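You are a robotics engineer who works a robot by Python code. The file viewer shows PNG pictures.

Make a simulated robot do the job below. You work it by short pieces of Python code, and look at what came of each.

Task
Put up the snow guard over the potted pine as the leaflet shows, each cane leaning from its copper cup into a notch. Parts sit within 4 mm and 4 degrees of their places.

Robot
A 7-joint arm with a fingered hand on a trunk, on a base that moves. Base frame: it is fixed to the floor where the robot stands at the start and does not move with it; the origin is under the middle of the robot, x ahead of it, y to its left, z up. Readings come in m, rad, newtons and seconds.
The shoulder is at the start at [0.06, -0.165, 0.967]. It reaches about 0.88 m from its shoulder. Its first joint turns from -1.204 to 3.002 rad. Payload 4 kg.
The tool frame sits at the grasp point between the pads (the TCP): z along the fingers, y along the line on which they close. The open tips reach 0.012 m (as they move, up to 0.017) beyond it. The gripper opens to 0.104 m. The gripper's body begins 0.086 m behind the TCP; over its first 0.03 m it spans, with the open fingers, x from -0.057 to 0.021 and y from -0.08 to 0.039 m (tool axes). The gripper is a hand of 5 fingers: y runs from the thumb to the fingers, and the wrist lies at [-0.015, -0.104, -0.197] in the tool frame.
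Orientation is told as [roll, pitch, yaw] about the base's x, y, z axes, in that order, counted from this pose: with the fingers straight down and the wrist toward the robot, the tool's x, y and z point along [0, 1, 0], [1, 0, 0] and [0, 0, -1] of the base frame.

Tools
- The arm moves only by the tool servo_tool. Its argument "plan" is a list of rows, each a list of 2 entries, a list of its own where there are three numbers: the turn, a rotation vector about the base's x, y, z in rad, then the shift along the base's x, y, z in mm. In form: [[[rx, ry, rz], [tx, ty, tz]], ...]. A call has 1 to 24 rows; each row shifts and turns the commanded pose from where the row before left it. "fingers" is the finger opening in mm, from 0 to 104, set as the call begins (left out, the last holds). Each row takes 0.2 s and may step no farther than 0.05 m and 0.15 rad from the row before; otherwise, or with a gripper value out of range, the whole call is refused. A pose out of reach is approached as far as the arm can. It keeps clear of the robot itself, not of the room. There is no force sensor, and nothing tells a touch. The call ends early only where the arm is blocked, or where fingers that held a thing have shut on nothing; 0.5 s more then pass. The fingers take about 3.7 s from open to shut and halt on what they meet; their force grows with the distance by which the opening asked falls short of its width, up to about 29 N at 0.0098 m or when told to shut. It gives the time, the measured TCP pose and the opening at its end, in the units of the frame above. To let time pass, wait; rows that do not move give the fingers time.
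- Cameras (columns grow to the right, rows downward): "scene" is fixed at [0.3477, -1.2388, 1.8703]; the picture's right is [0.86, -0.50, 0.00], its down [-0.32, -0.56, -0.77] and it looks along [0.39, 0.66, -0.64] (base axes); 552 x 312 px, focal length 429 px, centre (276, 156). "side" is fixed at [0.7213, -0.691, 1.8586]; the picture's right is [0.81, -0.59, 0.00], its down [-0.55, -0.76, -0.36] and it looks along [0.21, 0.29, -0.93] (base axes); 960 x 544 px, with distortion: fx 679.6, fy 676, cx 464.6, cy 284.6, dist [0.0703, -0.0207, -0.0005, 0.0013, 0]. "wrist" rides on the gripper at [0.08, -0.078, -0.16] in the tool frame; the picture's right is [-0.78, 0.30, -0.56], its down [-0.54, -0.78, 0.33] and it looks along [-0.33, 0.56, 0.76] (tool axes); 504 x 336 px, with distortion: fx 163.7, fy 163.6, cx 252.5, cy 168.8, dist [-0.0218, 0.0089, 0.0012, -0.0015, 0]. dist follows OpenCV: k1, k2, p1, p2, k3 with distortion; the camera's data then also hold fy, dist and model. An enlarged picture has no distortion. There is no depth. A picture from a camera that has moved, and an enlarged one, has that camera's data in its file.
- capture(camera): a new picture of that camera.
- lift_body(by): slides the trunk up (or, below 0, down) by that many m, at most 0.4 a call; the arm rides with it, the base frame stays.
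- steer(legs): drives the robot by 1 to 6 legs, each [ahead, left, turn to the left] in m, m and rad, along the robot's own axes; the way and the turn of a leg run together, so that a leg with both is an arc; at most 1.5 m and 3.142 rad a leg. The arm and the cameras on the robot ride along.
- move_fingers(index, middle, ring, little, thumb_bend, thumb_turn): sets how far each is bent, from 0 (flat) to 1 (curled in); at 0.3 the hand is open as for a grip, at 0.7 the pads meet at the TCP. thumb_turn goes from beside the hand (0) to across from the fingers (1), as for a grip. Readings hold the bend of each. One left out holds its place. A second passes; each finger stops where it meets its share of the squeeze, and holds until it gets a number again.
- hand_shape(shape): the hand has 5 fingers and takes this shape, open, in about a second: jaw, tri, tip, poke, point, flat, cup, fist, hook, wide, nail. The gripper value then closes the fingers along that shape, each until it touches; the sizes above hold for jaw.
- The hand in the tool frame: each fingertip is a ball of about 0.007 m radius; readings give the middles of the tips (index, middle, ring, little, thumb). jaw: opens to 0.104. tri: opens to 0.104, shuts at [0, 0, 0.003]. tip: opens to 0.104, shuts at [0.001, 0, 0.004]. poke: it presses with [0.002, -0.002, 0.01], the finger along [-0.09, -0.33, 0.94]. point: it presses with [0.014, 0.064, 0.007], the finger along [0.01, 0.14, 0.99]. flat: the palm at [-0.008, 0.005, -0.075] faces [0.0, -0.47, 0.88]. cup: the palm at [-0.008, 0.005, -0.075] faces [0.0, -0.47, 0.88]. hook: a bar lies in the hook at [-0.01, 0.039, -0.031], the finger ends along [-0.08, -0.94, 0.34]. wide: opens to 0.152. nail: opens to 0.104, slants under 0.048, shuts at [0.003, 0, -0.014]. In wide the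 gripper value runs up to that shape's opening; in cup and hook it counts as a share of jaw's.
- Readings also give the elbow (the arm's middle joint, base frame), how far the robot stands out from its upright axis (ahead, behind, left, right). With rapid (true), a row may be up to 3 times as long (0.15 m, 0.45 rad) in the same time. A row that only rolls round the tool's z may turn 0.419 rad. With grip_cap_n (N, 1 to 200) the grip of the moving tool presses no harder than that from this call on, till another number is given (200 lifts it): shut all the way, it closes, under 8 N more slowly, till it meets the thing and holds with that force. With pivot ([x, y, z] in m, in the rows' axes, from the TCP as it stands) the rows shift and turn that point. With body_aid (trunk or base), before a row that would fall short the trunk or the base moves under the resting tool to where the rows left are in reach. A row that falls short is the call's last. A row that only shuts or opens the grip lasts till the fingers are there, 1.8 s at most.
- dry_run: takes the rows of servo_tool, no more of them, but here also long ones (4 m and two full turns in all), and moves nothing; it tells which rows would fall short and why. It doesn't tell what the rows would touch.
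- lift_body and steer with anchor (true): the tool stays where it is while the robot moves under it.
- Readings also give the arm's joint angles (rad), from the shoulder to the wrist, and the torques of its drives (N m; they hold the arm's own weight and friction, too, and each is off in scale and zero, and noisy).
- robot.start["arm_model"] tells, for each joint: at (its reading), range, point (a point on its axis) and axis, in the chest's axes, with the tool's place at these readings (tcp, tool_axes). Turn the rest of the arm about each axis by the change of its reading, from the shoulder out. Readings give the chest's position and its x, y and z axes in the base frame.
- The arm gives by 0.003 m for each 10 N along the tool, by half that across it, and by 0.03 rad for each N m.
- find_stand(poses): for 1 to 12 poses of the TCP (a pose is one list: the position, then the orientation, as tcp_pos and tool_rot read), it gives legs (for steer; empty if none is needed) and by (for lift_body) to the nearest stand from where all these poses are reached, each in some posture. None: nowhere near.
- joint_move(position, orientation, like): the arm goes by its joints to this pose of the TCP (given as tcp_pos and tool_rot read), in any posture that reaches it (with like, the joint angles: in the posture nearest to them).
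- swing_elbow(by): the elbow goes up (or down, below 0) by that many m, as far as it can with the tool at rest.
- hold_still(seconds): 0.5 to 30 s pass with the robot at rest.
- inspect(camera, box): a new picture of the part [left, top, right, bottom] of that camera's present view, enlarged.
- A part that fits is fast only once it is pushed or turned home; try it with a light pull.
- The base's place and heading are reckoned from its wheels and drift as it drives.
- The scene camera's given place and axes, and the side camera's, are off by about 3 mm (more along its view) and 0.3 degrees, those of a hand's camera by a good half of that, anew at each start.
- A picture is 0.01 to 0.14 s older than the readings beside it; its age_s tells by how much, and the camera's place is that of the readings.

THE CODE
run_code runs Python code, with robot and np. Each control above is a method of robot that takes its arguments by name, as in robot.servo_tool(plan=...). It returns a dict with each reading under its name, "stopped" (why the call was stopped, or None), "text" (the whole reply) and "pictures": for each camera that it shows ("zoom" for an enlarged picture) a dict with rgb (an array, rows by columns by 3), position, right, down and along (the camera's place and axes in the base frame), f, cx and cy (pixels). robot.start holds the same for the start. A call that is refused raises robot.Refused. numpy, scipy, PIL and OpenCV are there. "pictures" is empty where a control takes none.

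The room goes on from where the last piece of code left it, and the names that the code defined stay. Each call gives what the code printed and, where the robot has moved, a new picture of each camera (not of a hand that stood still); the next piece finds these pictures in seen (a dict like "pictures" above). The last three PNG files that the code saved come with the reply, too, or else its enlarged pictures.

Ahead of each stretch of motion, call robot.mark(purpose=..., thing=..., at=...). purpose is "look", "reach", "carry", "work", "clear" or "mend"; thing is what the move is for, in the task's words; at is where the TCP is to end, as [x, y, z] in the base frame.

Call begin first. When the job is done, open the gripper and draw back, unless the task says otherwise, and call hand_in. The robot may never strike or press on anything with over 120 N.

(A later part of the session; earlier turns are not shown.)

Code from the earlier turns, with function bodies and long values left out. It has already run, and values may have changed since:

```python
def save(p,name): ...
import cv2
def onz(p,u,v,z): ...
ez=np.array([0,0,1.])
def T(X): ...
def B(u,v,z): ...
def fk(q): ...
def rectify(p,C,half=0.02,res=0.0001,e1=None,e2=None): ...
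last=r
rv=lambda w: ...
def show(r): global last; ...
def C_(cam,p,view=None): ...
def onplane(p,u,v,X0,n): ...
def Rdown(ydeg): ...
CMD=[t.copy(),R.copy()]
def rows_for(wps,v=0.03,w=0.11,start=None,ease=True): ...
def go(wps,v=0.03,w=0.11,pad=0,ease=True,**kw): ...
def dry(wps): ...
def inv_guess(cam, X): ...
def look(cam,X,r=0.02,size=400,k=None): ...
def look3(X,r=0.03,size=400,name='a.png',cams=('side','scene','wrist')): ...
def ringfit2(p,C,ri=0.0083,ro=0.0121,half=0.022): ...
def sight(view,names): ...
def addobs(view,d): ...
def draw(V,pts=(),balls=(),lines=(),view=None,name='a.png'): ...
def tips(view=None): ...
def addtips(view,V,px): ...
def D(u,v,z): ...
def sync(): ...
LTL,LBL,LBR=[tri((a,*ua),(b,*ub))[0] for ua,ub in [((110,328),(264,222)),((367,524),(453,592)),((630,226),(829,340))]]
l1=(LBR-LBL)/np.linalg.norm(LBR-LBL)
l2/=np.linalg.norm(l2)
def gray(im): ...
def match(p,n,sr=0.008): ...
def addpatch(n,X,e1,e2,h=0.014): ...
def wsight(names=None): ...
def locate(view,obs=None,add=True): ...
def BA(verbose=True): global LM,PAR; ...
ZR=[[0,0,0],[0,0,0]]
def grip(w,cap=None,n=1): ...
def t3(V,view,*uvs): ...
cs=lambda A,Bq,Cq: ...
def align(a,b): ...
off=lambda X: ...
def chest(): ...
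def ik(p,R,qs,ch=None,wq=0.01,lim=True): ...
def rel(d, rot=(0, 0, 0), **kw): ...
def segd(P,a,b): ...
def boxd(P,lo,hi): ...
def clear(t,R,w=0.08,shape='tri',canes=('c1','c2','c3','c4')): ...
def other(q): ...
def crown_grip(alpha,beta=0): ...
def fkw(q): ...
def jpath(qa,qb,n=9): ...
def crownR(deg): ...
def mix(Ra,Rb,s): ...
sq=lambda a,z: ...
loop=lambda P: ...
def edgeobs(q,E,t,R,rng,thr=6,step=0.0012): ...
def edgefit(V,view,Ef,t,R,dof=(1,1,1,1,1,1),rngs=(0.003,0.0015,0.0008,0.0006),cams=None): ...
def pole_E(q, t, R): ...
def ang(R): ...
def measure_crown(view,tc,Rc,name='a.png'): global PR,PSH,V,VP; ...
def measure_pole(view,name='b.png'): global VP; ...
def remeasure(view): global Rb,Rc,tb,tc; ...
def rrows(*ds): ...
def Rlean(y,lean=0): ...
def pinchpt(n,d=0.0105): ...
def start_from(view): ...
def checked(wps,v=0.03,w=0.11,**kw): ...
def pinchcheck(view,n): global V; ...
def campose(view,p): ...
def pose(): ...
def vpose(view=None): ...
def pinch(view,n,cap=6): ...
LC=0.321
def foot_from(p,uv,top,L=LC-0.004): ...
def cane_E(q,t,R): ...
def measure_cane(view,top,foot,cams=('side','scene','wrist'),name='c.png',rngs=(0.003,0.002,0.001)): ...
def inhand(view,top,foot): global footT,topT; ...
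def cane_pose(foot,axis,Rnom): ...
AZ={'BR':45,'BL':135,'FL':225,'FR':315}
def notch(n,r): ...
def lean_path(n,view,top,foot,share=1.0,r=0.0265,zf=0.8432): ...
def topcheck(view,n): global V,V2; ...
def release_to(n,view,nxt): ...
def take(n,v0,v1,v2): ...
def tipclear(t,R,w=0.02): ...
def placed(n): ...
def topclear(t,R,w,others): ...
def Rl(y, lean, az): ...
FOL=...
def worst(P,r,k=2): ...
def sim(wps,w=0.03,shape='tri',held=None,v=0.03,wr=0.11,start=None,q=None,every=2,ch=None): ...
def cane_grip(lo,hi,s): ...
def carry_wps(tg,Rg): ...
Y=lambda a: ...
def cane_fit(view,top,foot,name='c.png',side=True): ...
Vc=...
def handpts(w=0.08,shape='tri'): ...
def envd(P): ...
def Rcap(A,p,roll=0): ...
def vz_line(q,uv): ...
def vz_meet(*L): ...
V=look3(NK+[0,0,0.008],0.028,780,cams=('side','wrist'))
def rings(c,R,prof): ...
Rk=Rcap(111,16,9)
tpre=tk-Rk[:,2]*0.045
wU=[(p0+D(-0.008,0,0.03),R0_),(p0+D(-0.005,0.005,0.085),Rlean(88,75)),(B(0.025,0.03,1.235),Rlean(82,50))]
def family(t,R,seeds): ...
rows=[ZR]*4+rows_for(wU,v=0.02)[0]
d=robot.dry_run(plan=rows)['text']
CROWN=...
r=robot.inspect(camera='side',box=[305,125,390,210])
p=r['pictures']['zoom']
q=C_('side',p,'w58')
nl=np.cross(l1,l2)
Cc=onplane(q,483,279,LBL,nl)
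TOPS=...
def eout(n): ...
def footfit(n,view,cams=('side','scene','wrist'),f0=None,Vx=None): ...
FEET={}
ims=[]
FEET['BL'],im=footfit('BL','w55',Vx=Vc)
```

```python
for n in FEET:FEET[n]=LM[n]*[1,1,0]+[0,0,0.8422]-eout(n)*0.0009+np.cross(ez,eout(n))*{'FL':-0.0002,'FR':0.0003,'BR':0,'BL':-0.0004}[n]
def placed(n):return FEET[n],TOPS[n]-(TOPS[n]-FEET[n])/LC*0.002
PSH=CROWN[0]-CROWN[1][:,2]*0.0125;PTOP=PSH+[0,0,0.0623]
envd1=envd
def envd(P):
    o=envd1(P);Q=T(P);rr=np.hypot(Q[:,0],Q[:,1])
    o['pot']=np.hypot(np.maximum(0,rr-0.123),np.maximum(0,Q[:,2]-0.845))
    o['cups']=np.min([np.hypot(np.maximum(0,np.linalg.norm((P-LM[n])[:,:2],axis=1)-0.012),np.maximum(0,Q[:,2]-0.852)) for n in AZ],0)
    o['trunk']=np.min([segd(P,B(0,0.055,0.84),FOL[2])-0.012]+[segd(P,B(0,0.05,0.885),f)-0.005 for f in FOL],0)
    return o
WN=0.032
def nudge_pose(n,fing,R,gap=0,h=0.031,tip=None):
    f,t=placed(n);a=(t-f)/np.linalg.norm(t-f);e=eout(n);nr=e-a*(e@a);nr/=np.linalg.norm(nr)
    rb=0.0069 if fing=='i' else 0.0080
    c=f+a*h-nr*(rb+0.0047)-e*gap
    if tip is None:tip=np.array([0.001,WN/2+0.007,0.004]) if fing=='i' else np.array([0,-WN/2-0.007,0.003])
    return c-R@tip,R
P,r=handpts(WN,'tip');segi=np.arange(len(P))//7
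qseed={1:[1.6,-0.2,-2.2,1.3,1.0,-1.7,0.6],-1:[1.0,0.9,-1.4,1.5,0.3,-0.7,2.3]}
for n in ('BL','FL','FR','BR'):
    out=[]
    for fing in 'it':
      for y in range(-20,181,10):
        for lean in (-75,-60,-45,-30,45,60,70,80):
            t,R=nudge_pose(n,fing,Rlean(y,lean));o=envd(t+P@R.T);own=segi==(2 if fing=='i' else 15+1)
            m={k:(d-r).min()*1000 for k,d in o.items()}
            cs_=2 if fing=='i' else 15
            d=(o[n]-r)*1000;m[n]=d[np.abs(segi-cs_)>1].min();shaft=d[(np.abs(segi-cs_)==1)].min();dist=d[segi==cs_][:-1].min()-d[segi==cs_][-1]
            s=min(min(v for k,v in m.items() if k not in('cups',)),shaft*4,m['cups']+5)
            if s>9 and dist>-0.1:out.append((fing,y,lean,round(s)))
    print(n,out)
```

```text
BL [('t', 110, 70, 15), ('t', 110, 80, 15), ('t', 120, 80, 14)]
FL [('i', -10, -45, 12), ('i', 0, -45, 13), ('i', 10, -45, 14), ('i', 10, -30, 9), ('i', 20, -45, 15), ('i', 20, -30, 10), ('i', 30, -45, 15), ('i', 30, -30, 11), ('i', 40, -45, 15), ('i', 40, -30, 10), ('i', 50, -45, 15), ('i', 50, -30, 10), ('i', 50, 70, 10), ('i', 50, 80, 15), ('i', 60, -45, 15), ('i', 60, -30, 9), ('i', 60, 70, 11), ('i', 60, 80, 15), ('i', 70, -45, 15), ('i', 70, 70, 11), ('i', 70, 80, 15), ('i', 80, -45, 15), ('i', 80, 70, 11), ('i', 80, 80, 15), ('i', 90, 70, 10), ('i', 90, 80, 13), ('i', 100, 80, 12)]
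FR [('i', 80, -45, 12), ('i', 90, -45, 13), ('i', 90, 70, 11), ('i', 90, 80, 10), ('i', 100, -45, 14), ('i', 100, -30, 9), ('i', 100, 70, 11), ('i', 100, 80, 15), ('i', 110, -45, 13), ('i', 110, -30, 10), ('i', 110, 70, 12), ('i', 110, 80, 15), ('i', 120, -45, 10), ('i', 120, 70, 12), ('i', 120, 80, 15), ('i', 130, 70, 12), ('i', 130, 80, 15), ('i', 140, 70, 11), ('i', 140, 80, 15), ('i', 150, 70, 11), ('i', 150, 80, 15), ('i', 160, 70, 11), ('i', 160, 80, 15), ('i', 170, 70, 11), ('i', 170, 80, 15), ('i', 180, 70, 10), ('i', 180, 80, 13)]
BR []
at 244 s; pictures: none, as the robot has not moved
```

```python
def nscore(n,fing,R,P=P,r=r,tip=None):
    t,R=nudge_pose(n,fing,R,tip=tip);o=envd(t+P@R.T);m={k:(d-r).min()*1000 for k,d in o.items()};cs_=2 if fing=='i' else 15
    d=(o[n]-r)*1000;m[n]=d[np.abs(segi-cs_)>1].min();m['shaft']=d[(np.abs(segi-cs_)==1)].min();m['dist']=d[segi==cs_][:-1].min()-d[segi==cs_][-1]
    s=min(min(v for k,v in m.items() if k not in('cups','shaft','dist')),m['shaft']*4+4,m['cups']+8)
    return s,{k:round(v,1) for k,v in m.items() if v<25}
print([(i,P[7*i+6].round(3).tolist()) for i in range(len(P)//7)])
for n in ('BR','BL'):
    out=[]
    for fing in 'it':
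      for y in range(20,271,10):
        for lean in (-55,-45,-35,-20,-10,0,10,20,35,50,60,70):
            s,m=nscore(n,fing,Rlean(y,lean));out.append((s,fing,y,lean,m))
    for x in sorted(out,key=lambda x:-x[0])[:14]:print(n,round(x[0]),*x[1:])
```

```text
[(0, [0.007, 0.048, -0.035]), (1, [0.004, 0.035, -0.008]), (2, [0.001, 0.023, 0.004]), (3, [-0.01, 0.03, -0.03]), (4, [-0.009, 0.0, -0.032]), (5, [-0.009, -0.007, -0.053]), (6, [-0.028, 0.028, -0.034]), (7, [-0.026, 0.0, -0.036]), (8, [-0.044, 0.022, -0.042]), (9, [-0.04, -0.003, -0.044]), (10, [-0.047, -0.04, -0.112]), (11, [-0.02, -0.045, -0.118]), (12, [0.003, -0.045, -0.118]), (13, [0.002, -0.038, -0.05]), (14, [0.0, -0.03, -0.017]), (15, [0.0, -0.023, 0.003]), (16, [-0.015, -0.08, -0.165]), (17, [-0.015, -0.104, -0.197]), (18, [0.083, -0.082, -0.167])]
BR 15 t 90 -55 {'BR': np.float64(16.6), 'pot': np.float64(15.4), 'cups': np.float64(10.7), 'shaft': np.float64(2.9), 'dist': np.float64(-1.5)}
BR 15 t 80 -45 {'BR': np.float64(16.3), 'tree': np.float64(15.3), 'pot': np.float64(15.4), 'cups': np.float64(10.7), 'shaft': np.float64(3.0), 'dist': np.float64(-0.7)}
BR 13 t 80 -55 {'BR': np.float64(17.3), 'tree': np.float64(22.1), 'pot': np.float64(13.3), 'cups': np.float64(10.7), 'shaft': np.float64(4.5), 'dist': np.float64(-0.7)}
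BR 11 t 70 -55 {'BR': np.float64(18.4), 'tree': np.float64(15.9), 'pot': np.float64(11.1), 'cups': np.float64(10.7), 'shaft': np.float64(6.0), 'dist': np.float64(-0.2)}
BR 11 i 160 -45 {'BR': np.float64(11.0), 'tree': np.float64(11.5), 'pot': np.float64(15.7), 'cups': np.float64(11.5), 'shaft': np.float64(3.0), 'dist': np.float64(-0.3)}
BR 10 i 150 -45 {'BR': np.float64(10.5), 'tree': np.float64(17.0), 'pot': np.float64(15.7), 'cups': np.float64(11.5), 'shaft': np.float64(1.6), 'dist': np.float64(-0.9)}
BR 10 i 150 -55 {'BR': np.float64(11.6), 'tree': np.float64(20.5), 'pot': np.float64(12.4), 'cups': np.float64(11.5), 'shaft': np.float64(1.6), 'dist': np.float64(-1.2)}
BR 10 t 90 -45 {'BR': np.float64(15.8), 'tree': np.float64(21.3), 'pot': np.float64(15.4), 'cups': np.float64(10.7), 'shaft': np.float64(1.5), 'dist': np.float64(-1.5)}
BR 9 t 60 -55 {'BR': np.float64(19.9), 'tree': np.float64(10.0), 'pot': np.float64(9.4), 'cups': np.float64(10.7), 'shaft': np.float64(7.4), 'dist': np.float64(0.3)}
BR 9 t 80 -35 {'BR': np.float64(13.6), 'FR': np.float64(21.5), 'tree': np.float64(9.3), 'pot': np.float64(15.4), 'cups': np.float64(10.7), 'shaft': np.float64(1.5), 'dist': np.float64(-0.7)}
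BR 9 t 70 -45 {'BR': np.float64(17.2), 'tree': np.float64(9.2), 'pot': np.float64(15.4), 'cups': np.float64(10.7), 'shaft': np.float64(4.4), 'dist': np.float64(-0.2)}
BR 9 i 160 -35 {'BR': np.float64(8.8), 'tree': np.float64(9.6), 'pot': np.float64(15.9), 'cups': np.float64(11.5), 'shaft': np.float64(3.1), 'dist': np.float64(-0.1)}
BR 9 t 100 -55 {'BR': np.float64(16.3), 'pot': np.float64(15.4), 'cups': np.float64(10.7), 'shaft': np.float64(1.2), 'dist': np.float64(-2.5)}
BR 8 i 160 -55 {'BR': np.float64(12.3), 'tree': np.float64(14.2), 'pot': np.float64(12.0), 'shelf': np.float64(8.5), 'leaf': np.float64(10.3), 'cups': np.float64(11.5), 'shaft': np.float64(3.1), 'dist': np.float64(-0.5)}
BL 15 t 100 70 {'BL': np.float64(15.7), 'tree': np.float64(19.4), 'pot': np.float64(15.2), 'cups': np.float64(10.7), 'shaft': np.float64(6.4), 'dist': np.float64(-0.6)}
BL 15 t 110 70 {'BL': np.float64(16.5), 'tree': np.float64(15.3), 'pot': np.float64(15.2), 'cups': np.float64(10.7), 'shaft': np.float64(8.1), 'dist': np.float64(-0.0)}
BL 15 t 90 70 {'BL': np.float64(15.2), 'tree': np.float64(22.5), 'pot': np.float64(15.2), 'cups': np.float64(10.7), 'shaft': np.float64(4.5), 'dist': np.float64(-1.3)}
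BL 14 t 80 70 {'BL': np.float64(15.1), 'pot': np.float64(15.2), 'cups': np.float64(10.7), 'shaft': np.float64(2.6), 'dist': np.float64(-2.5)}
BL 14 t 100 60 {'BL': np.float64(13.6), 'tree': np.float64(16.3), 'pot': np.float64(15.1), 'cups': np.float64(10.7), 'shaft': np.float64(5.3), 'dist': np.float64(-0.6)}
BL 13 t 90 60 {'BL': np.float64(13.3), 'tree': np.float64(20.1), 'pot': np.float64(15.1), 'cups': np.float64(10.7), 'shaft': np.float64(3.5), 'dist': np.float64(-1.5)}
BL 11 t 110 60 {'BL': np.float64(14.2), 'tree': np.float64(11.1), 'pot': np.float64(15.1), 'cups': np.float64(10.7), 'shaft': np.float64(6.9), 'dist': np.float64(-0.1)}
BL 11 t 80 60 {'BL': np.float64(13.4), 'tree': np.float64(23.0), 'pot': np.float64(15.1), 'cups': np.float64(10.7), 'shaft': np.float64(1.7), 'dist': np.float64(-2.5)}
BL 10 t 90 50 {'BL': np.float64(10.5), 'tree': np.float64(17.4), 'pot': np.float64(15.1), 'cups': np.float64(10.7), 'shaft': np.float64(2.3), 'dist': np.float64(-1.5)}
BL 10 t 100 50 {'BL': np.float64(10.5), 'tree': np.float64(13.3), 'pot': np.float64(15.1), 'cups': np.float64(10.7), 'shaft': np.float64(3.9), 'dist': np.float64(-0.6)}
BL 9 i 30 70 {'BL': np.float64(9.1), 'pot': np.float64(16.8), 'leaf': np.float64(16.1), 'cups': np.float64(11.2), 'shaft': np.float64(2.1), 'dist': np.float64(-1.5)}
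BL 8 t 120 70 {'BL': np.float64(17.5), 'tree': np.float64(8.1), 'pot': np.float64(15.3), 'cups': np.float64(10.7), 'shaft': np.float64(9.7), 'dist': np.float64(0.5)}
BL 8 t 110 50 {'BL': np.float64(10.5), 'tree': np.float64(7.6), 'pot': np.float64(15.1), 'cups': np.float64(10.7), 'trunk': np.float64(23.7), 'shaft': np.float64(5.3), 'dist': np.float64(-0.2)}
BL 7 t 100 35 {'BL': np.float64(7.5), 'tree': np.float64(7.8), 'pot': np.float64(15.1), 'cups': np.float64(10.7), 'trunk': np.float64(24.4), 'shaft': np.float64(1.6), 'dist': np.float64(-0.6)}
at 244 s; pictures: none, as the robot has not moved
```

```python
NUD={'BL':('t',Rlean(105,68)),'FL':('i',Rlean(85,72)),'FR':('i',Rlean(95,-47)),'BR':('t',Rlean(78,-50))}
def n_in(n,gap=0.003):
    fing,R=NUD[n];t=nudge_pose(n,fing,R,gap)[0];s=-1 if fing=='t' else 1
    return [(t+R@[0,s*0.009,-0.045],R),(t+R@[0,s*0.007,-0.012],R),(t,R)]
def n_out(n):
    w=n_in(n);fing,R=NUD[n];s=-1 if fing=='t' else 1
    return [(w[2][0]+R@[0,s*0.003,-0.003],R),(w[1][0]-R[:,2]*0.004,R),w[0]]
VIA={'BL':[(B(-0.07,0.04,1.2),Rlean(92,55)),(B(-0.115,0.045,1.03),Rlean(102,64))],
 'FL':[(B(-0.125,-0.015,0.895),Rlean(95,70))],
 'FR':[(B(-0.105,-0.13,0.895),Rlean(88,45)),(B(0,-0.14,0.885),Rlean(90,-15)),(B(0.09,-0.135,0.895),Rlean(93,-42))],
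 'BR':[(B(0.125,-0.05,0.92),Rlean(90,-48)),(B(0.125,0.03,0.92),Rlean(82,-50))]}
def simq(wps,start,q,v=0.025,**kw):
    rows,PP,Q=rows_for(wps,v/2,0.055,start=start);ch=chest();best={};qs=[]
    P,r=handpts(kw.get('w',WN),'tip')
    for t,R in zip(PP,Q.as_matrix()):
        q,e,el,wri=ik(t,R,q,ch);qs.append(np.r_[q,e]);J=ch[0]+fk(q)[2]@ch[1].T;s=np.linspace(0,1,7)[:,None]
        PA=np.vstack([t+P@R.T,J[3]*(1-s)+J[5]*s,J[1]*(1-s)+J[3]*s]);ra=np.r_[r,[0.055]*7,[0.06]*7]
        for k,d in envd(PA).items():
            m=(d-ra).min()*1000
            if m<best.get(k,(99,))[0]:best[k]=(round(m),int((d-ra).argmin()//7),T(t).round(3).tolist())
    qs=np.array(qs);print(' rows',len(rows)//2,'q',q.round(2),'elbow',el.round(2),'\n  min',qs.min(0).round(2),'max',qs.max(0).round(2),'step',np.abs(np.diff(qs,axis=0)).max().round(2));print('  ',{k:v for k,v in best.items() if v[0]<25})
    return q
q=np.array(last['joint angles']);st=tuple(CMD);prev=[]
for n in ('BL','FL','FR','BR'):
    w=prev+VIA[n]+n_in(n);print(n);q=simq(w,st,q);st=w[-1];prev=n_out(n)
wC=[(B(0.14,0.09,0.94),Rlean(62,-42)),(B(0.19,0.15,0.95),Rlean(38,-50)),(B(0.203,0.168,0.915),Rcap(115,20,18)),(tpre,Rk)]
print('cap');q=simq(prev+wC,st,q)
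```

```text
BL
 rows 20 q [ 1.55 -0.23 -2.53  1.25  0.84 -1.54  1.18] elbow [-0.01 -0.15  1.2 ] 
  min [ 1.55 -0.3  -2.53  1.25  0.84 -1.82  0.89  0.  ] max [ 2.26  0.25 -2.02  1.6   1.33 -1.54  1.19  0.  ] step 0.03
   {'BL': (2, 15, [-0.062, 0.076, 0.87]), 'tree': (11, 14, [-0.07, 0.067, 0.874]), 'cups': (12, 15, [-0.062, 0.076, 0.87]), 'pot': (15, 2, [-0.062, 0.076, 0.87])}
FL
 rows 10 q [ 1.48 -0.28 -2.41  1.41  1.13 -2.    1.44] elbow [-0.03 -0.15  1.18] 
  min [ 1.47 -0.4  -2.53  1.24  0.84 -2.    1.16  0.  ] max [ 1.57 -0.23 -2.38  1.41  1.14 -1.54  1.44  0.  ] step 0.04
   {'FL': (2, 2, [-0.063, -0.074, 0.872]), 'BL': (2, 15, [-0.062, 0.076, 0.87]), 'tree': (12, 14, [-0.07, 0.067, 0.874]), 'pot': (15, 2, [-0.062, 0.076, 0.87]), 'cups': (12, 15, [-0.062, 0.076, 0.87])}
FR
 rows 26 q [ 1.38  1.24 -2.11  1.91  0.55  0.09  1.69] elbow [ 0.39 -0.36  1.19] 
  min [ 1.38 -0.37 -2.56  1.28  0.18 -2.    1.35  0.  ] max [ 1.84  1.45 -2.11  2.4   1.15  0.19  2.05  0.  ] step 0.12
   {'FL': (2, 2, [-0.06, -0.077, 0.871]), 'FR': (2, 2, [0.063, -0.074, 0.874]), 'tree': (15, 0, [0.067, -0.07, 0.879]), 'pot': (14, 8, [0.06, -0.077, 0.871]), 'cups': (13, 2, [0.06, -0.077, 0.871])}
BR
 rows 12 q [ 1.15  0.99 -1.71  1.57  0.54 -0.07  1.91] elbow [ 0.35 -0.3   1.14] 
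  min [ 1.15  0.99 -2.57  1.57  0.38 -0.07  1.69  0.  ] max [ 1.89  1.29 -1.71  1.91  0.61  0.22  2.    0.  ] step 0.11
   {'BR': (2, 15, [0.061, 0.076, 0.871]), 'FR': (2, 2, [0.06, -0.077, 0.871]), 'tree': (14, 13, [0.063, 0.072, 0.873]), 'pot': (14, 8, [0.06, -0.077, 0.871]), 'cups': (12, 15, [0.061, 0.076, 0.871])}
cap
 rows 17 q [ 0.55  0.7  -0.83  1.38 -0.41 -0.74  3.  ] elbow [ 0.28 -0.33  1.  ] 
  min [ 0.55  0.7  -1.88  1.38 -0.41 -0.79  1.91  0.  ] max [ 1.4   1.15 -0.83  1.74  0.61 -0.03  3.    0.  ] step 0.13
   {'BR': (2, 15, [0.061, 0.076, 0.871]), 'tree': (14, 13, [0.062, 0.072, 0.873]), 'pot': (15, 15, [0.061, 0.076, 0.871]), 'rack': (12, 8, [0.195, 0.178, 0.882]), 'shelf': (17, 2, [0.196, 0.177, 0.886]), 'leaf': (22, 2, [0.202, 0.171, 0.906]), 'cups': (12, 15, [0.061, 0.076, 0.871])}
at 244 s; pictures: none, as the robot has not moved
```

```python
def Rn(y,lean,roll):return Rlean(y,lean)@rv([0,0,np.radians(roll)])
for n,fing,seed in (('FR','i',[1.2,1.2,-1.8,1.9,0.55,-0.3,1.7]),('BR','t',[1.15,0.99,-1.71,1.57,0.54,-0.3,1.91])):
    out=[]
    for y in range(40,121,8):
      for lean in (-56,-50,-44,-38,-32):
        for roll in (-10,0,10,20,30,40):
            R=Rn(y,lean,roll);s,m=nscore(n,fing,R)
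            if s>10 and m['dist']>-0.8:
                q,e,el,wr=ik(*nudge_pose(n,fing,R),seed);out.append((min(s,-q[5]*40),y,lean,roll,q.round(2),{k:float(v) for k,v in m.items()}))
    for x in sorted(out,key=lambda x:-x[0])[:8]:print(n,round(x[0]),*x[1:])
```

```text
FR 15 120 -50 30 [ 0.98  1.18 -1.41  1.77  1.88 -0.69  0.49] {'FR': 14.8, 'tree': 16.6, 'pot': 15.2, 'cups': 11.5, 'shaft': 10.4, 'dist': 1.4}
FR 14 112 -56 40 [ 1.06  1.2  -1.52  1.82  1.8  -0.64  0.88] {'FR': 14.3, 'pot': 14.5, 'cups': 11.5, 'shaft': 9.9, 'dist': 1.1}
FR 14 104 -44 0 [ 0.57  1.22 -1.07  1.84  1.98 -0.44 -0.02] {'FR': 14.2, 'tree': 15.3, 'pot': 15.9, 'cups': 11.5, 'shaft': 6.7, 'dist': 0.9}
FR 14 112 -44 10 [ 0.79  1.22 -1.27  1.82  1.94 -0.52  0.14] {'FR': 14.3, 'tree': 14.0, 'pot': 16.9, 'cups': 11.5, 'shaft': 8.3, 'dist': 1.2}
FR 14 120 -56 40 [ 1.01  1.15 -1.43  1.74  1.9  -0.78  0.67] {'FR': 15.2, 'tree': 22.6, 'pot': 14.0, 'cups': 11.5, 'shaft': 10.9, 'dist': 1.4}
FR 14 104 -50 20 [ 0.98  1.26 -1.53  1.9   1.73 -0.37  0.67] {'FR': 14.0, 'tree': 23.9, 'pot': 14.4, 'cups': 11.5, 'shaft': 8.4, 'dist': 0.9}
FR 14 112 -50 30 [ 1.06  1.22 -1.54  1.86  1.75 -0.55  0.73] {'FR': 13.9, 'tree': 21.9, 'pot': 16.6, 'cups': 11.5, 'shaft': 9.6, 'dist': 1.1}
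FR 14 104 -56 40 [ 1.14  1.23 -1.65  1.91  1.63 -0.52  1.16] {'FR': 13.5, 'pot': 14.5, 'cups': 11.5, 'shaft': 8.8, 'dist': 0.7}
BR 11 64 -50 -10 [ 0.73  0.99 -1.21  1.67  0.09 -0.28  2.08] {'BR': 17.5, 'tree': 10.7, 'pot': 15.4, 'cups': 10.7, 'shaft': 6.6, 'dist': 0.1}
BR 10 72 -50 10 [ 1.06  1.   -1.57  1.65  0.51 -0.33  2.08] {'BR': 18.6, 'tree': 12.2, 'pot': 10.4, 'cups': 10.7, 'shaft': 4.2, 'dist': -0.3}
BR 10 56 -56 -10 [ 0.48  0.93 -0.94  1.71 -0.17 -0.36  2.29] {'BR': 19.5, 'tree': 10.3, 'pot': 11.9, 'cups': 10.7, 'shaft': 8.7, 'dist': 0.5}
BR 10 80 -44 10 [ 1.32  0.96 -1.88  1.6   0.79 -0.25  1.82] {'BR': 17.1, 'tree': 13.3, 'pot': 10.8, 'cups': 10.7, 'shaft': 2.2, 'dist': -0.7}
BR 9 80 -38 0 [ 1.37  0.95 -1.93  1.61  0.69 -0.23  1.75] {'BR': 15.1, 'tree': 11.0, 'pot': 15.4, 'cups': 10.7, 'shaft': 1.9, 'dist': -0.7}
BR 9 72 -50 0 [ 0.97  1.01 -1.48  1.62  0.4  -0.21  2.  ] {'BR': 17.7, 'tree': 13.7, 'pot': 15.4, 'cups': 10.7, 'shaft': 4.9, 'dist': -0.3}
BR 8 72 -44 -10 [ 1.04  1.   -1.56  1.62  0.36 -0.19  1.87] {'BR': 15.6, 'tree': 11.6, 'pot': 15.4, 'cups': 10.7, 'shaft': 4.5, 'dist': -0.3}
BR 7 64 -56 -10 [ 0.53  0.94 -0.97  1.63  0.13 -0.18  1.98] {'BR': 18.4, 'tree': 15.1, 'pot': 13.3, 'cups': 10.7, 'shaft': 7.6, 'dist': 0.2}
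at 244 s; pictures: none, as the robot has not moved
```

```python
NUD['FR']=('i',Rlean(88,-45));NUD['BR']=('t',Rlean(74,-50))
w=VIA['BL']+n_in('BL',0.0035)
robot.mark(purpose='mend',thing='cane',at=w[-1][0].tolist())
show(robot.hand_shape(shape='tip'));start_from('w58')
checked(w[:-1]+[w[-1]],v=0.024,fingers=32)
def ncheck(n,view):
    global V
    locate(view,add=False);fing=NUD[n][0];tp=tips(view)[0 if fing=='i' else 4];rb=0.0069 if fing=='i' else 0.008
    FEET[n],im=footfit(n,view,f0=FEET[n]);f,t=placed(n);a=(t-f)/np.linalg.norm(t-f);e=eout(n);d=tp-f;h=d@a;d=d-a*h
    print(' tip h %.1f inward %.1f tang %.1f gap %.1f'%(h*1000,-d@e*1000/0.968,d@np.cross(ez,e)*1000,(np.linalg.norm(d)-rb-0.0047)*1000))
    V=look3(f+a*0.022,0.03,520,name='a.png');draw(V,[f],balls=[(tp,rb)],view=view,name='a.png');return np.linalg.norm(d)-rb-0.0047
g=ncheck('BL','w59')
```

```text
t 245.3 stopped None tcp [0.7914, -0.4277, 1.2353] T [0.0271 0.0314 1.2353] rot [-0.876, -0.006, 1.716] w 0.0993
 q [2.267, 0.244, -2.039, 1.602, 1.326, -1.829, 0.913] elbow [ 0.1423 -0.2155  1.4339] tau [16.55, 0.85, 5.42, -4.07, -0.88, -0.43, -0.1]
 tips [[-0.0002, 0.0592, 0.0015], [-0.0088, -0.0041, -0.046], [-0.0252, -0.0071, -0.0557], [-0.0358, -0.0086, -0.0616], [-0.0003, -0.0596, 0.0017]] bend [0.3, 0.92, 0.95, 0.96, 0.33, 0.97]
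t 250.3 stopped None tcp [0.6946, -0.4102, 0.8695] T [-0.0608  0.0755  0.8695] rot [-1.183, 0.004, 2.119] w 0.0337
 q [1.129, 0.054, -1.799, 1.255, 0.056, -1.78, 0.696] elbow [ 0.0733 -0.1684  1.0798] tau [18.27, -1.76, 5.96, 1.48, -0.94, -0.62, -0.11]
 tips [[0.0014, 0.0227, 0.0041], [-0.009, -0.0036, -0.0482], [-0.0229, -0.0077, -0.0558], [-0.0358, -0.0078, -0.0612], [0.0006, -0.0237, 0.003]] bend [0.58, 0.93, 0.95, 0.96, 0.58, 1.0]
 extra {"joints allow a turn about the tool's z of": [1.047, -1.745]}
 err mm [ 0.7951  0.4268 -0.6378] deg [-0.3098  0.0677  0.0479]
w59 corr mm/mrad [-1.1504 -4.4519 -0.064  -1.157  -1.8326  2.104 ] {'L00': 0.29, 'L01': 0.15, 'L03': 0.26, 'L04': 0.4, 'L07': 0.37, 'BL': 6.53, 'BR': 0.08}
BL out,tang mm [-4.34 -6.73] off leaflet 10.6 [('side', [0.9, -0.38], np.float64(0.0), 4, np.float64(0.12)), ('wrist', [0.96, -0.12], np.float64(-0.0), 5, np.float64(0.05))]
 tip h 29.6 inward 15.7 tang 9.8 gap 5.8
at 250 s; pictures: scene, wrist, side, a.png
```

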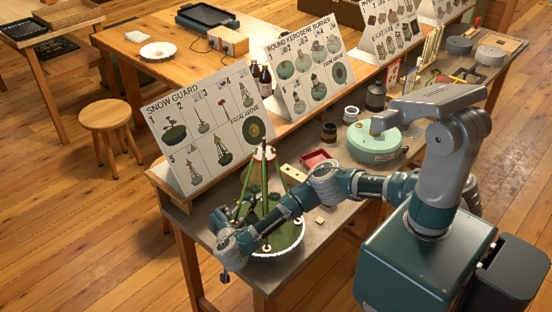

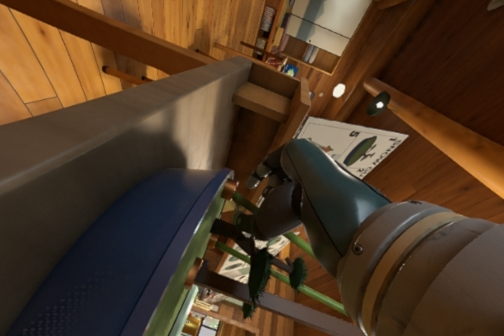

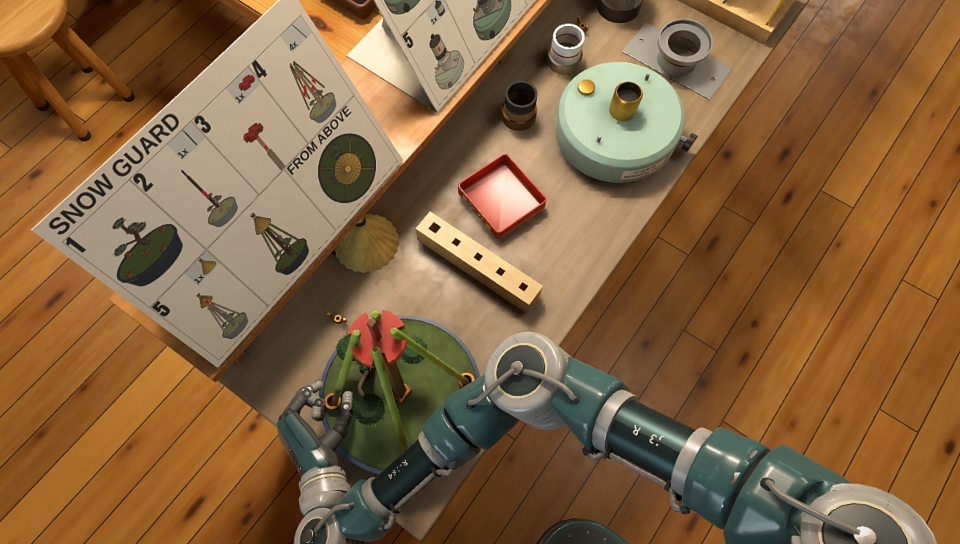

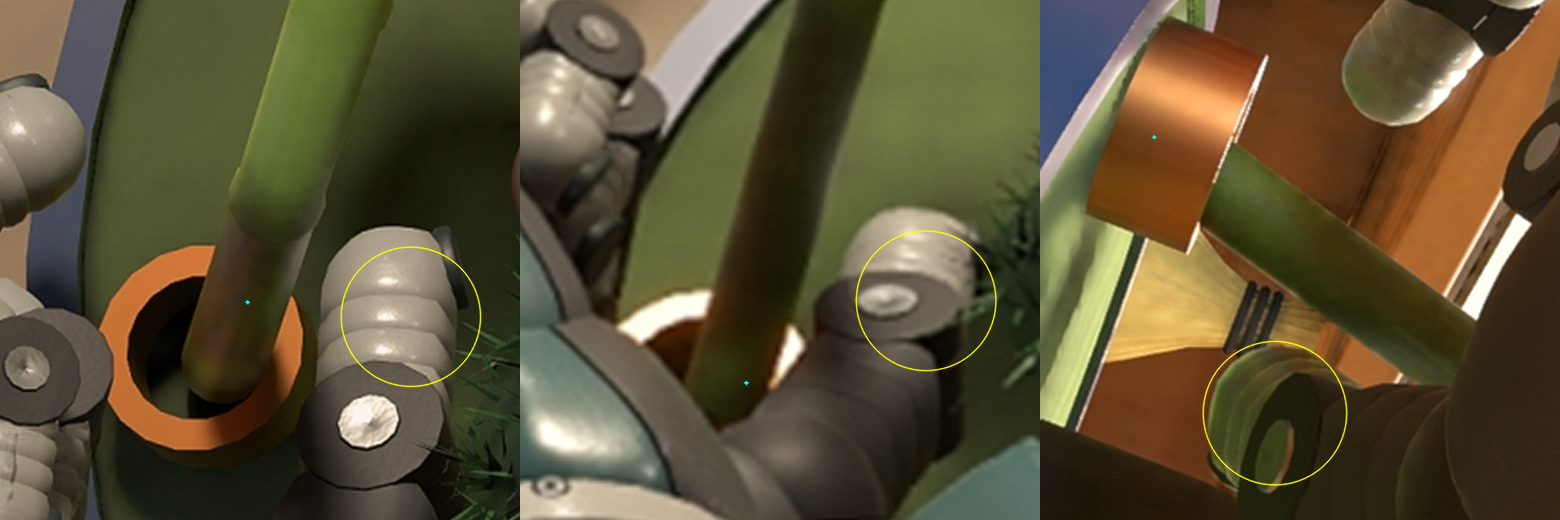

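```python
FEET['BL']=LM['BL']*[1,1,0]+[0,0,0.8422]-eout('BL')*0.0009-np.cross(ez,eout('BL'))*0.0004
def gapof(n,tp,rb):
    f,t=placed(n);a=(t-f)/np.linalg.norm(t-f);e=eout(n);d=tp-f;h=d@a;d=d-a*h
    print(' tip h %.1f inward %.1f tang %.1f gap %.1f'%(h*1000,-d@e*1000/0.968,d@np.cross(ez,e)*1000,(np.linalg.norm(d)-rb-0.0047)*1000));return np.linalg.norm(d)-rb-0.0047
PAR['w59']=np.zeros(6)
tp=t3(V,'w59',(388,295),(912,275),None);print('reading-based',T(tips('w59')[4]));g=gapof('BL',tp,0.0078)
def nudge(n,d):
    e=eout(n);robot.mark(purpose='mend',thing='cane',at=(CMD[0]+e*d).tolist())
    show(robot.servo_tool(plan=[[[0,0,0],(e*d*1000*k).tolist()] for k in (0.3,0.3,0.25,0.15)]));CMD[0]=CMD[0]+e*d
print(g)
if 0.0015<g<0.0045:
    nudge('BL',g+0.003)
    V=look3(FEET['BL']+[0,0,0.015],0.03,520,name='a.png');V2=look3(CROWN[0],0.045,520,name='b.png',cams=('side','scene'))
    footfit('BL','w59',cams=('side','scene'),f0=FEET['BL']+eout('BL')*0.003);
```

```text
[-0.0539  0.0523  0.8688] res [0.2835 0.2835]
reading-based [-0.0521  0.0533  0.867 ]
 tip h 31.7 inward 16.6 tang 1.7 gap 4.1
0.004145414310289954
t 251.4 stopped None tcp [0.6876, -0.4074, 0.8696] T [-0.0668  0.0801  0.8696] rot [-1.183, 0.004, 2.119] w 0.0337
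 q [1.127, 0.033, -1.794, 1.216, 0.056, -1.763, 0.691] elbow [ 0.0702 -0.1706  1.0785] tau [17.48, -2.41, 5.57, 1.01, -0.97, -0.51, -0.09]
 tips [[0.0014, 0.0227, 0.0041], [-0.009, -0.0036, -0.0482], [-0.0229, -0.0077, -0.0558], [-0.0358, -0.0078, -0.0612], [0.0006, -0.0237, 0.003]] bend [0.58, 0.93, 0.95, 0.96, 0.58, 1.0]
 extra {"joints allow a turn about the tool's z of": [1.047, -1.745]}
BL out,tang mm [ 2.48 -1.07] off leaflet 1.7 [('side', [0.88, -0.4], np.float64(-0.0), 5, np.float64(0.08)), ('scene', [0.95, -0.2], np.float64(0.0), 11, np.float64(0.22))]
at 251 s; pictures: scene, wrist, side, a.png, b.png
```

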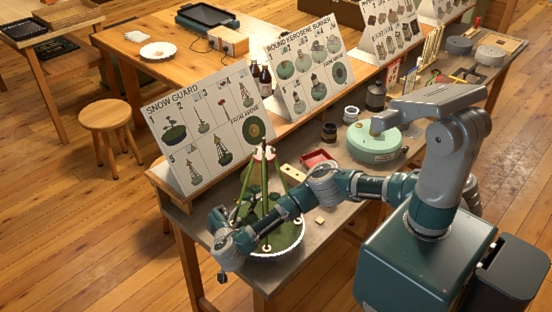

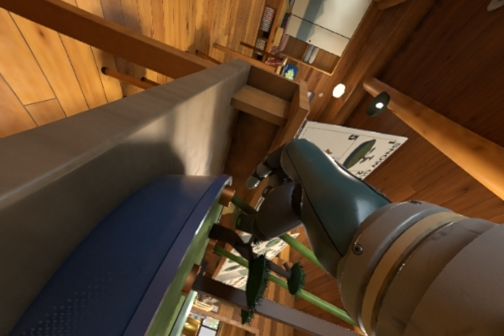

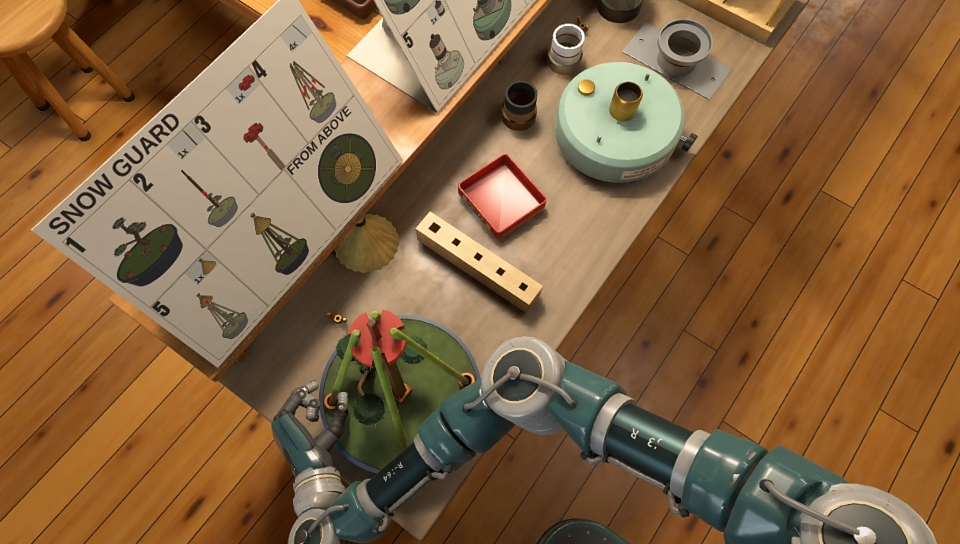

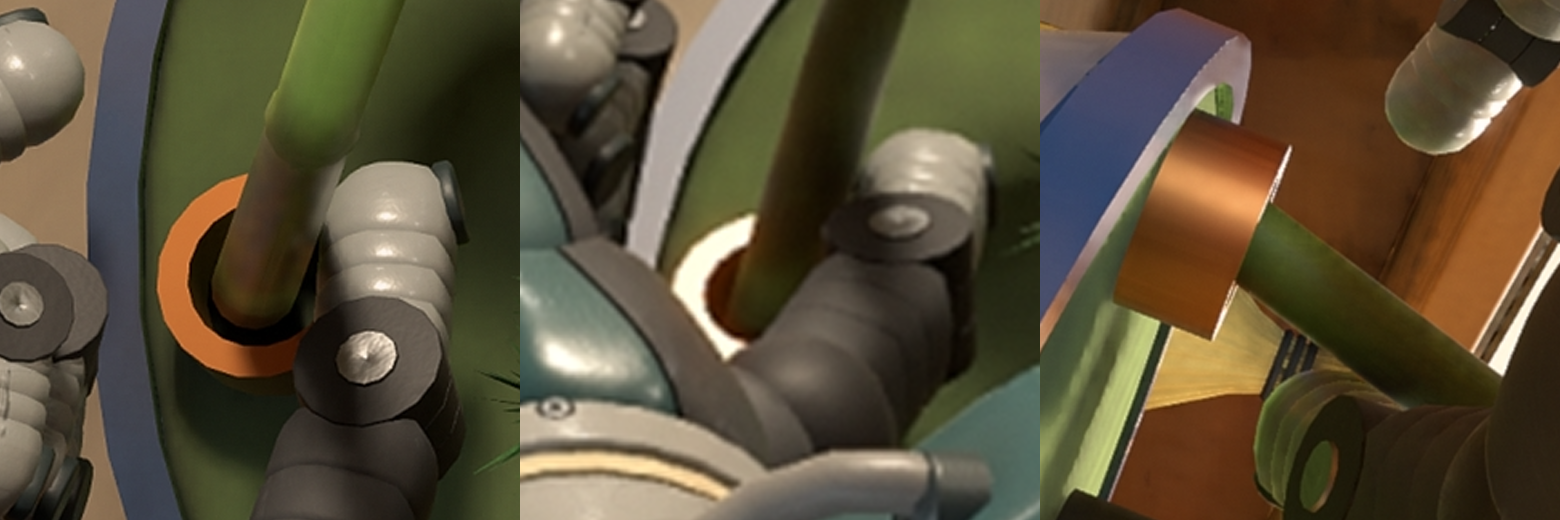

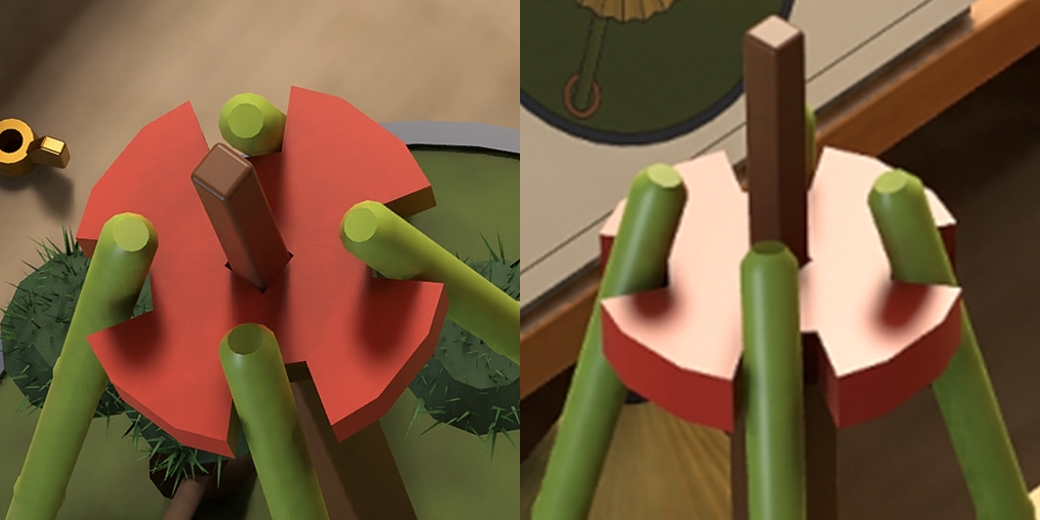

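```python
FEET['BL']=FEET['BL']+eout('BL')*0.0034
w=n_out('BL')+VIA['FL']+n_in('FL',0.0035)
simq(w,tuple(CMD),np.array(last['joint angles']))
robot.mark(purpose='mend',thing='cane',at=w[-1][0].tolist())
checked(w,v=0.018)
PAR['w60']=np.zeros(6);tp=tips('w60')[0];gapof('FL',tp,0.0069)
V=look3(FEET['FL']+[0,0,0.02],0.03,520);draw(V,[FEET['FL']],balls=[(tp,0.0069)],view='w60');
```

```text
rows 10 q [ 1.47 -0.28 -2.41  1.42  1.12 -2.    1.44] elbow [-0.03 -0.15  1.18] 
  min [ 1.11 -0.37 -2.41  1.22  0.05 -2.01  0.68  0.  ] max [ 1.47  0.04 -1.77  1.42  1.13 -1.76  1.44  0.01] step 0.26
   {'FL': (3, 2, [-0.06, -0.076, 0.871]), 'BL': (-1, 15, [-0.067, 0.08, 0.87]), 'tree': (14, 14, [-0.07, 0.071, 0.873]), 'pot': (15, 2, [-0.067, 0.08, 0.87]), 'cups': (9, 15, [-0.067, 0.08, 0.87])}
t 255.3 stopped None tcp [0.7386, -0.5554, 0.8696] T [-0.0595 -0.0762  0.8696] rot [-1.254, 0.005, 1.768] w 0.0337
 q [1.452, -0.269, -2.388, 1.408, 1.094, -2.021, 1.424] elbow [-0.0258 -0.1543  1.173 ] tau [16.01, -1.14, 4.29, -1.15, -0.31, -1.09, -0.1]
 tips [[0.0014, 0.0227, 0.0041], [-0.009, -0.0036, -0.0482], [-0.0229, -0.0077, -0.0558], [-0.0358, -0.0078, -0.0612], [0.0006, -0.0237, 0.003]] bend [0.58, 0.93, 0.95, 0.96, 0.58, 1.0]
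 extra {"joints allow a turn about the tool's z of": [0.175, -2.618]}
 err mm [ 0.1134  0.3063 -1.7961] deg [-0.3106  0.0919 -0.0629]
 tip h 29.9 inward 15.1 tang 1.3 gap 3.6
at 255 s; pictures: scene, wrist, side, a.png
```

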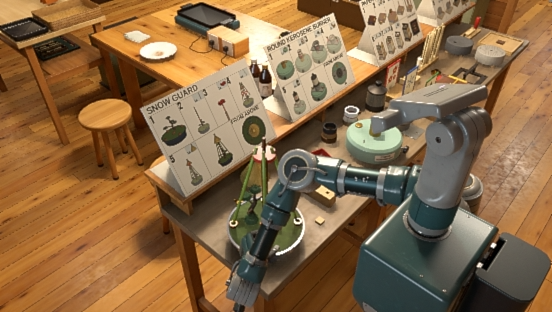

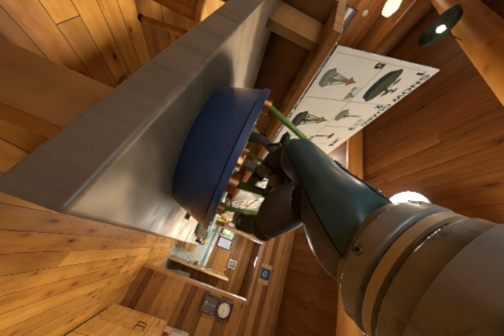

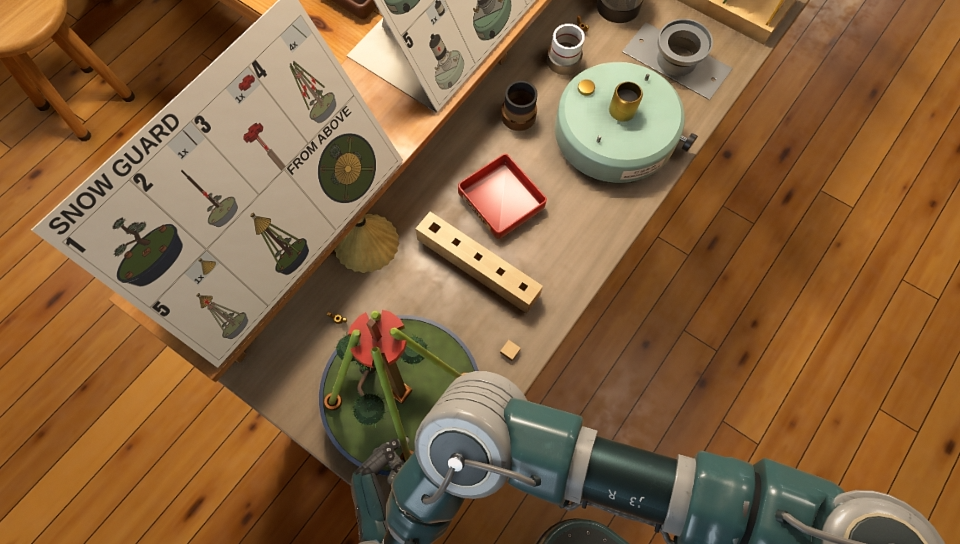

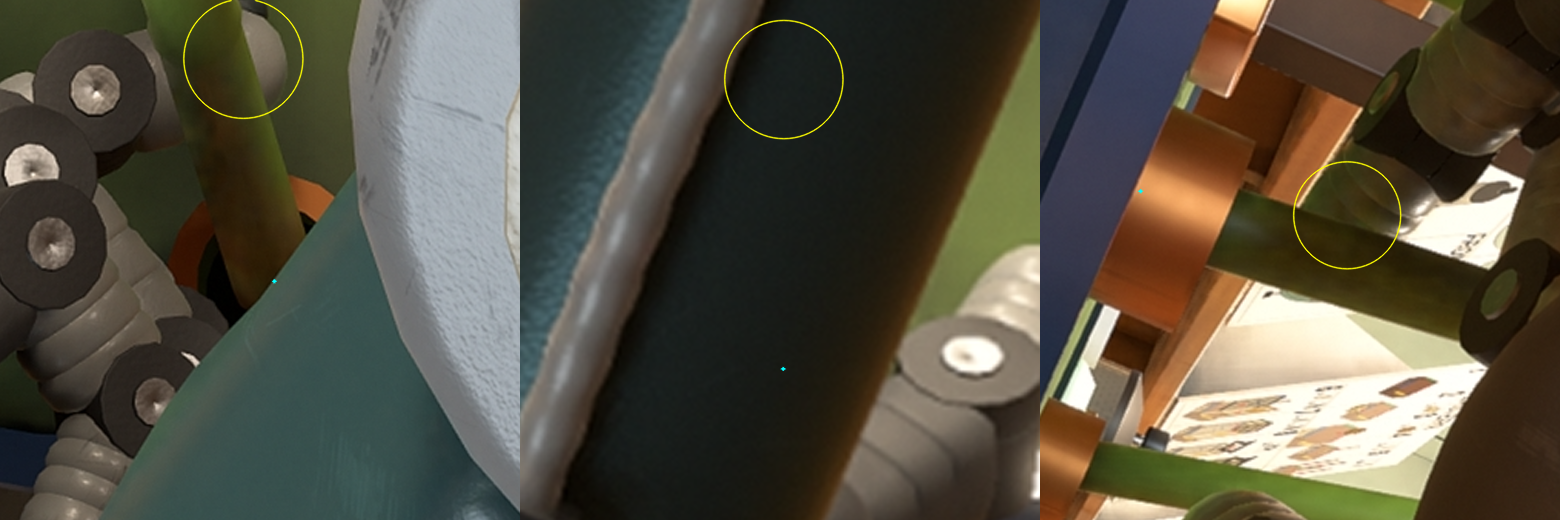

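```python
tp2=onz(C_('side',V['side'],'w60'),228,62,tp[2]+0.001);print(T(tp),T(tp2));g=gapof('FL',tp2,0.0069)
if 0.002<g<0.0045:
    nudge('FL',g+0.003)
    V=look3(FEET['FL']+[0,0,0.02],0.03,520);draw(V,[FEET['FL']],balls=[(tp2+eout('FL')*(g+0.003),0.0069)],view='w60')
    V2=look3(CROWN[0],0.045,520,name='b.png',cams=('side','scene'))
    footfit('BL','w60',cams=('side','scene'),f0=FEET['BL']);
```

```text
[-0.0536 -0.055   0.8673] [-0.055  -0.054   0.8683]
 tip h 30.8 inward 14.6 tang -0.4 gap 3.0
t 256.6 stopped None tcp [0.7365, -0.5599, 0.8696] T [-0.0628 -0.08    0.8696] rot [-1.25, 0.007, 1.767] w 0.0337
 q [1.461, -0.286, -2.396, 1.41, 1.121, -2.016, 1.436] elbow [-0.0302 -0.158   1.1758] tau [15.61, -1.53, 4.01, -1.36, -0.34, -1.06, -0.13]
 tips [[0.0014, 0.0227, 0.0041], [-0.009, -0.0036, -0.0482], [-0.0229, -0.0077, -0.0558], [-0.0358, -0.0078, -0.0612], [0.0006, -0.0237, 0.003]] bend [0.58, 0.93, 0.95, 0.96, 0.58, 1.0]
 extra {"joints allow a turn about the tool's z of": [0.175, -2.618]}
BL out,tang mm [ 2.77 -0.49] off leaflet 1.1 [('side', [0.88, -0.4], np.float64(0.0), 8, np.float64(0.01)), ('scene', [0.95, -0.2], np.float64(-0.0), 8, np.float64(0.07))]
at 257 s; pictures: scene, wrist, side, a.png, b.png
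```

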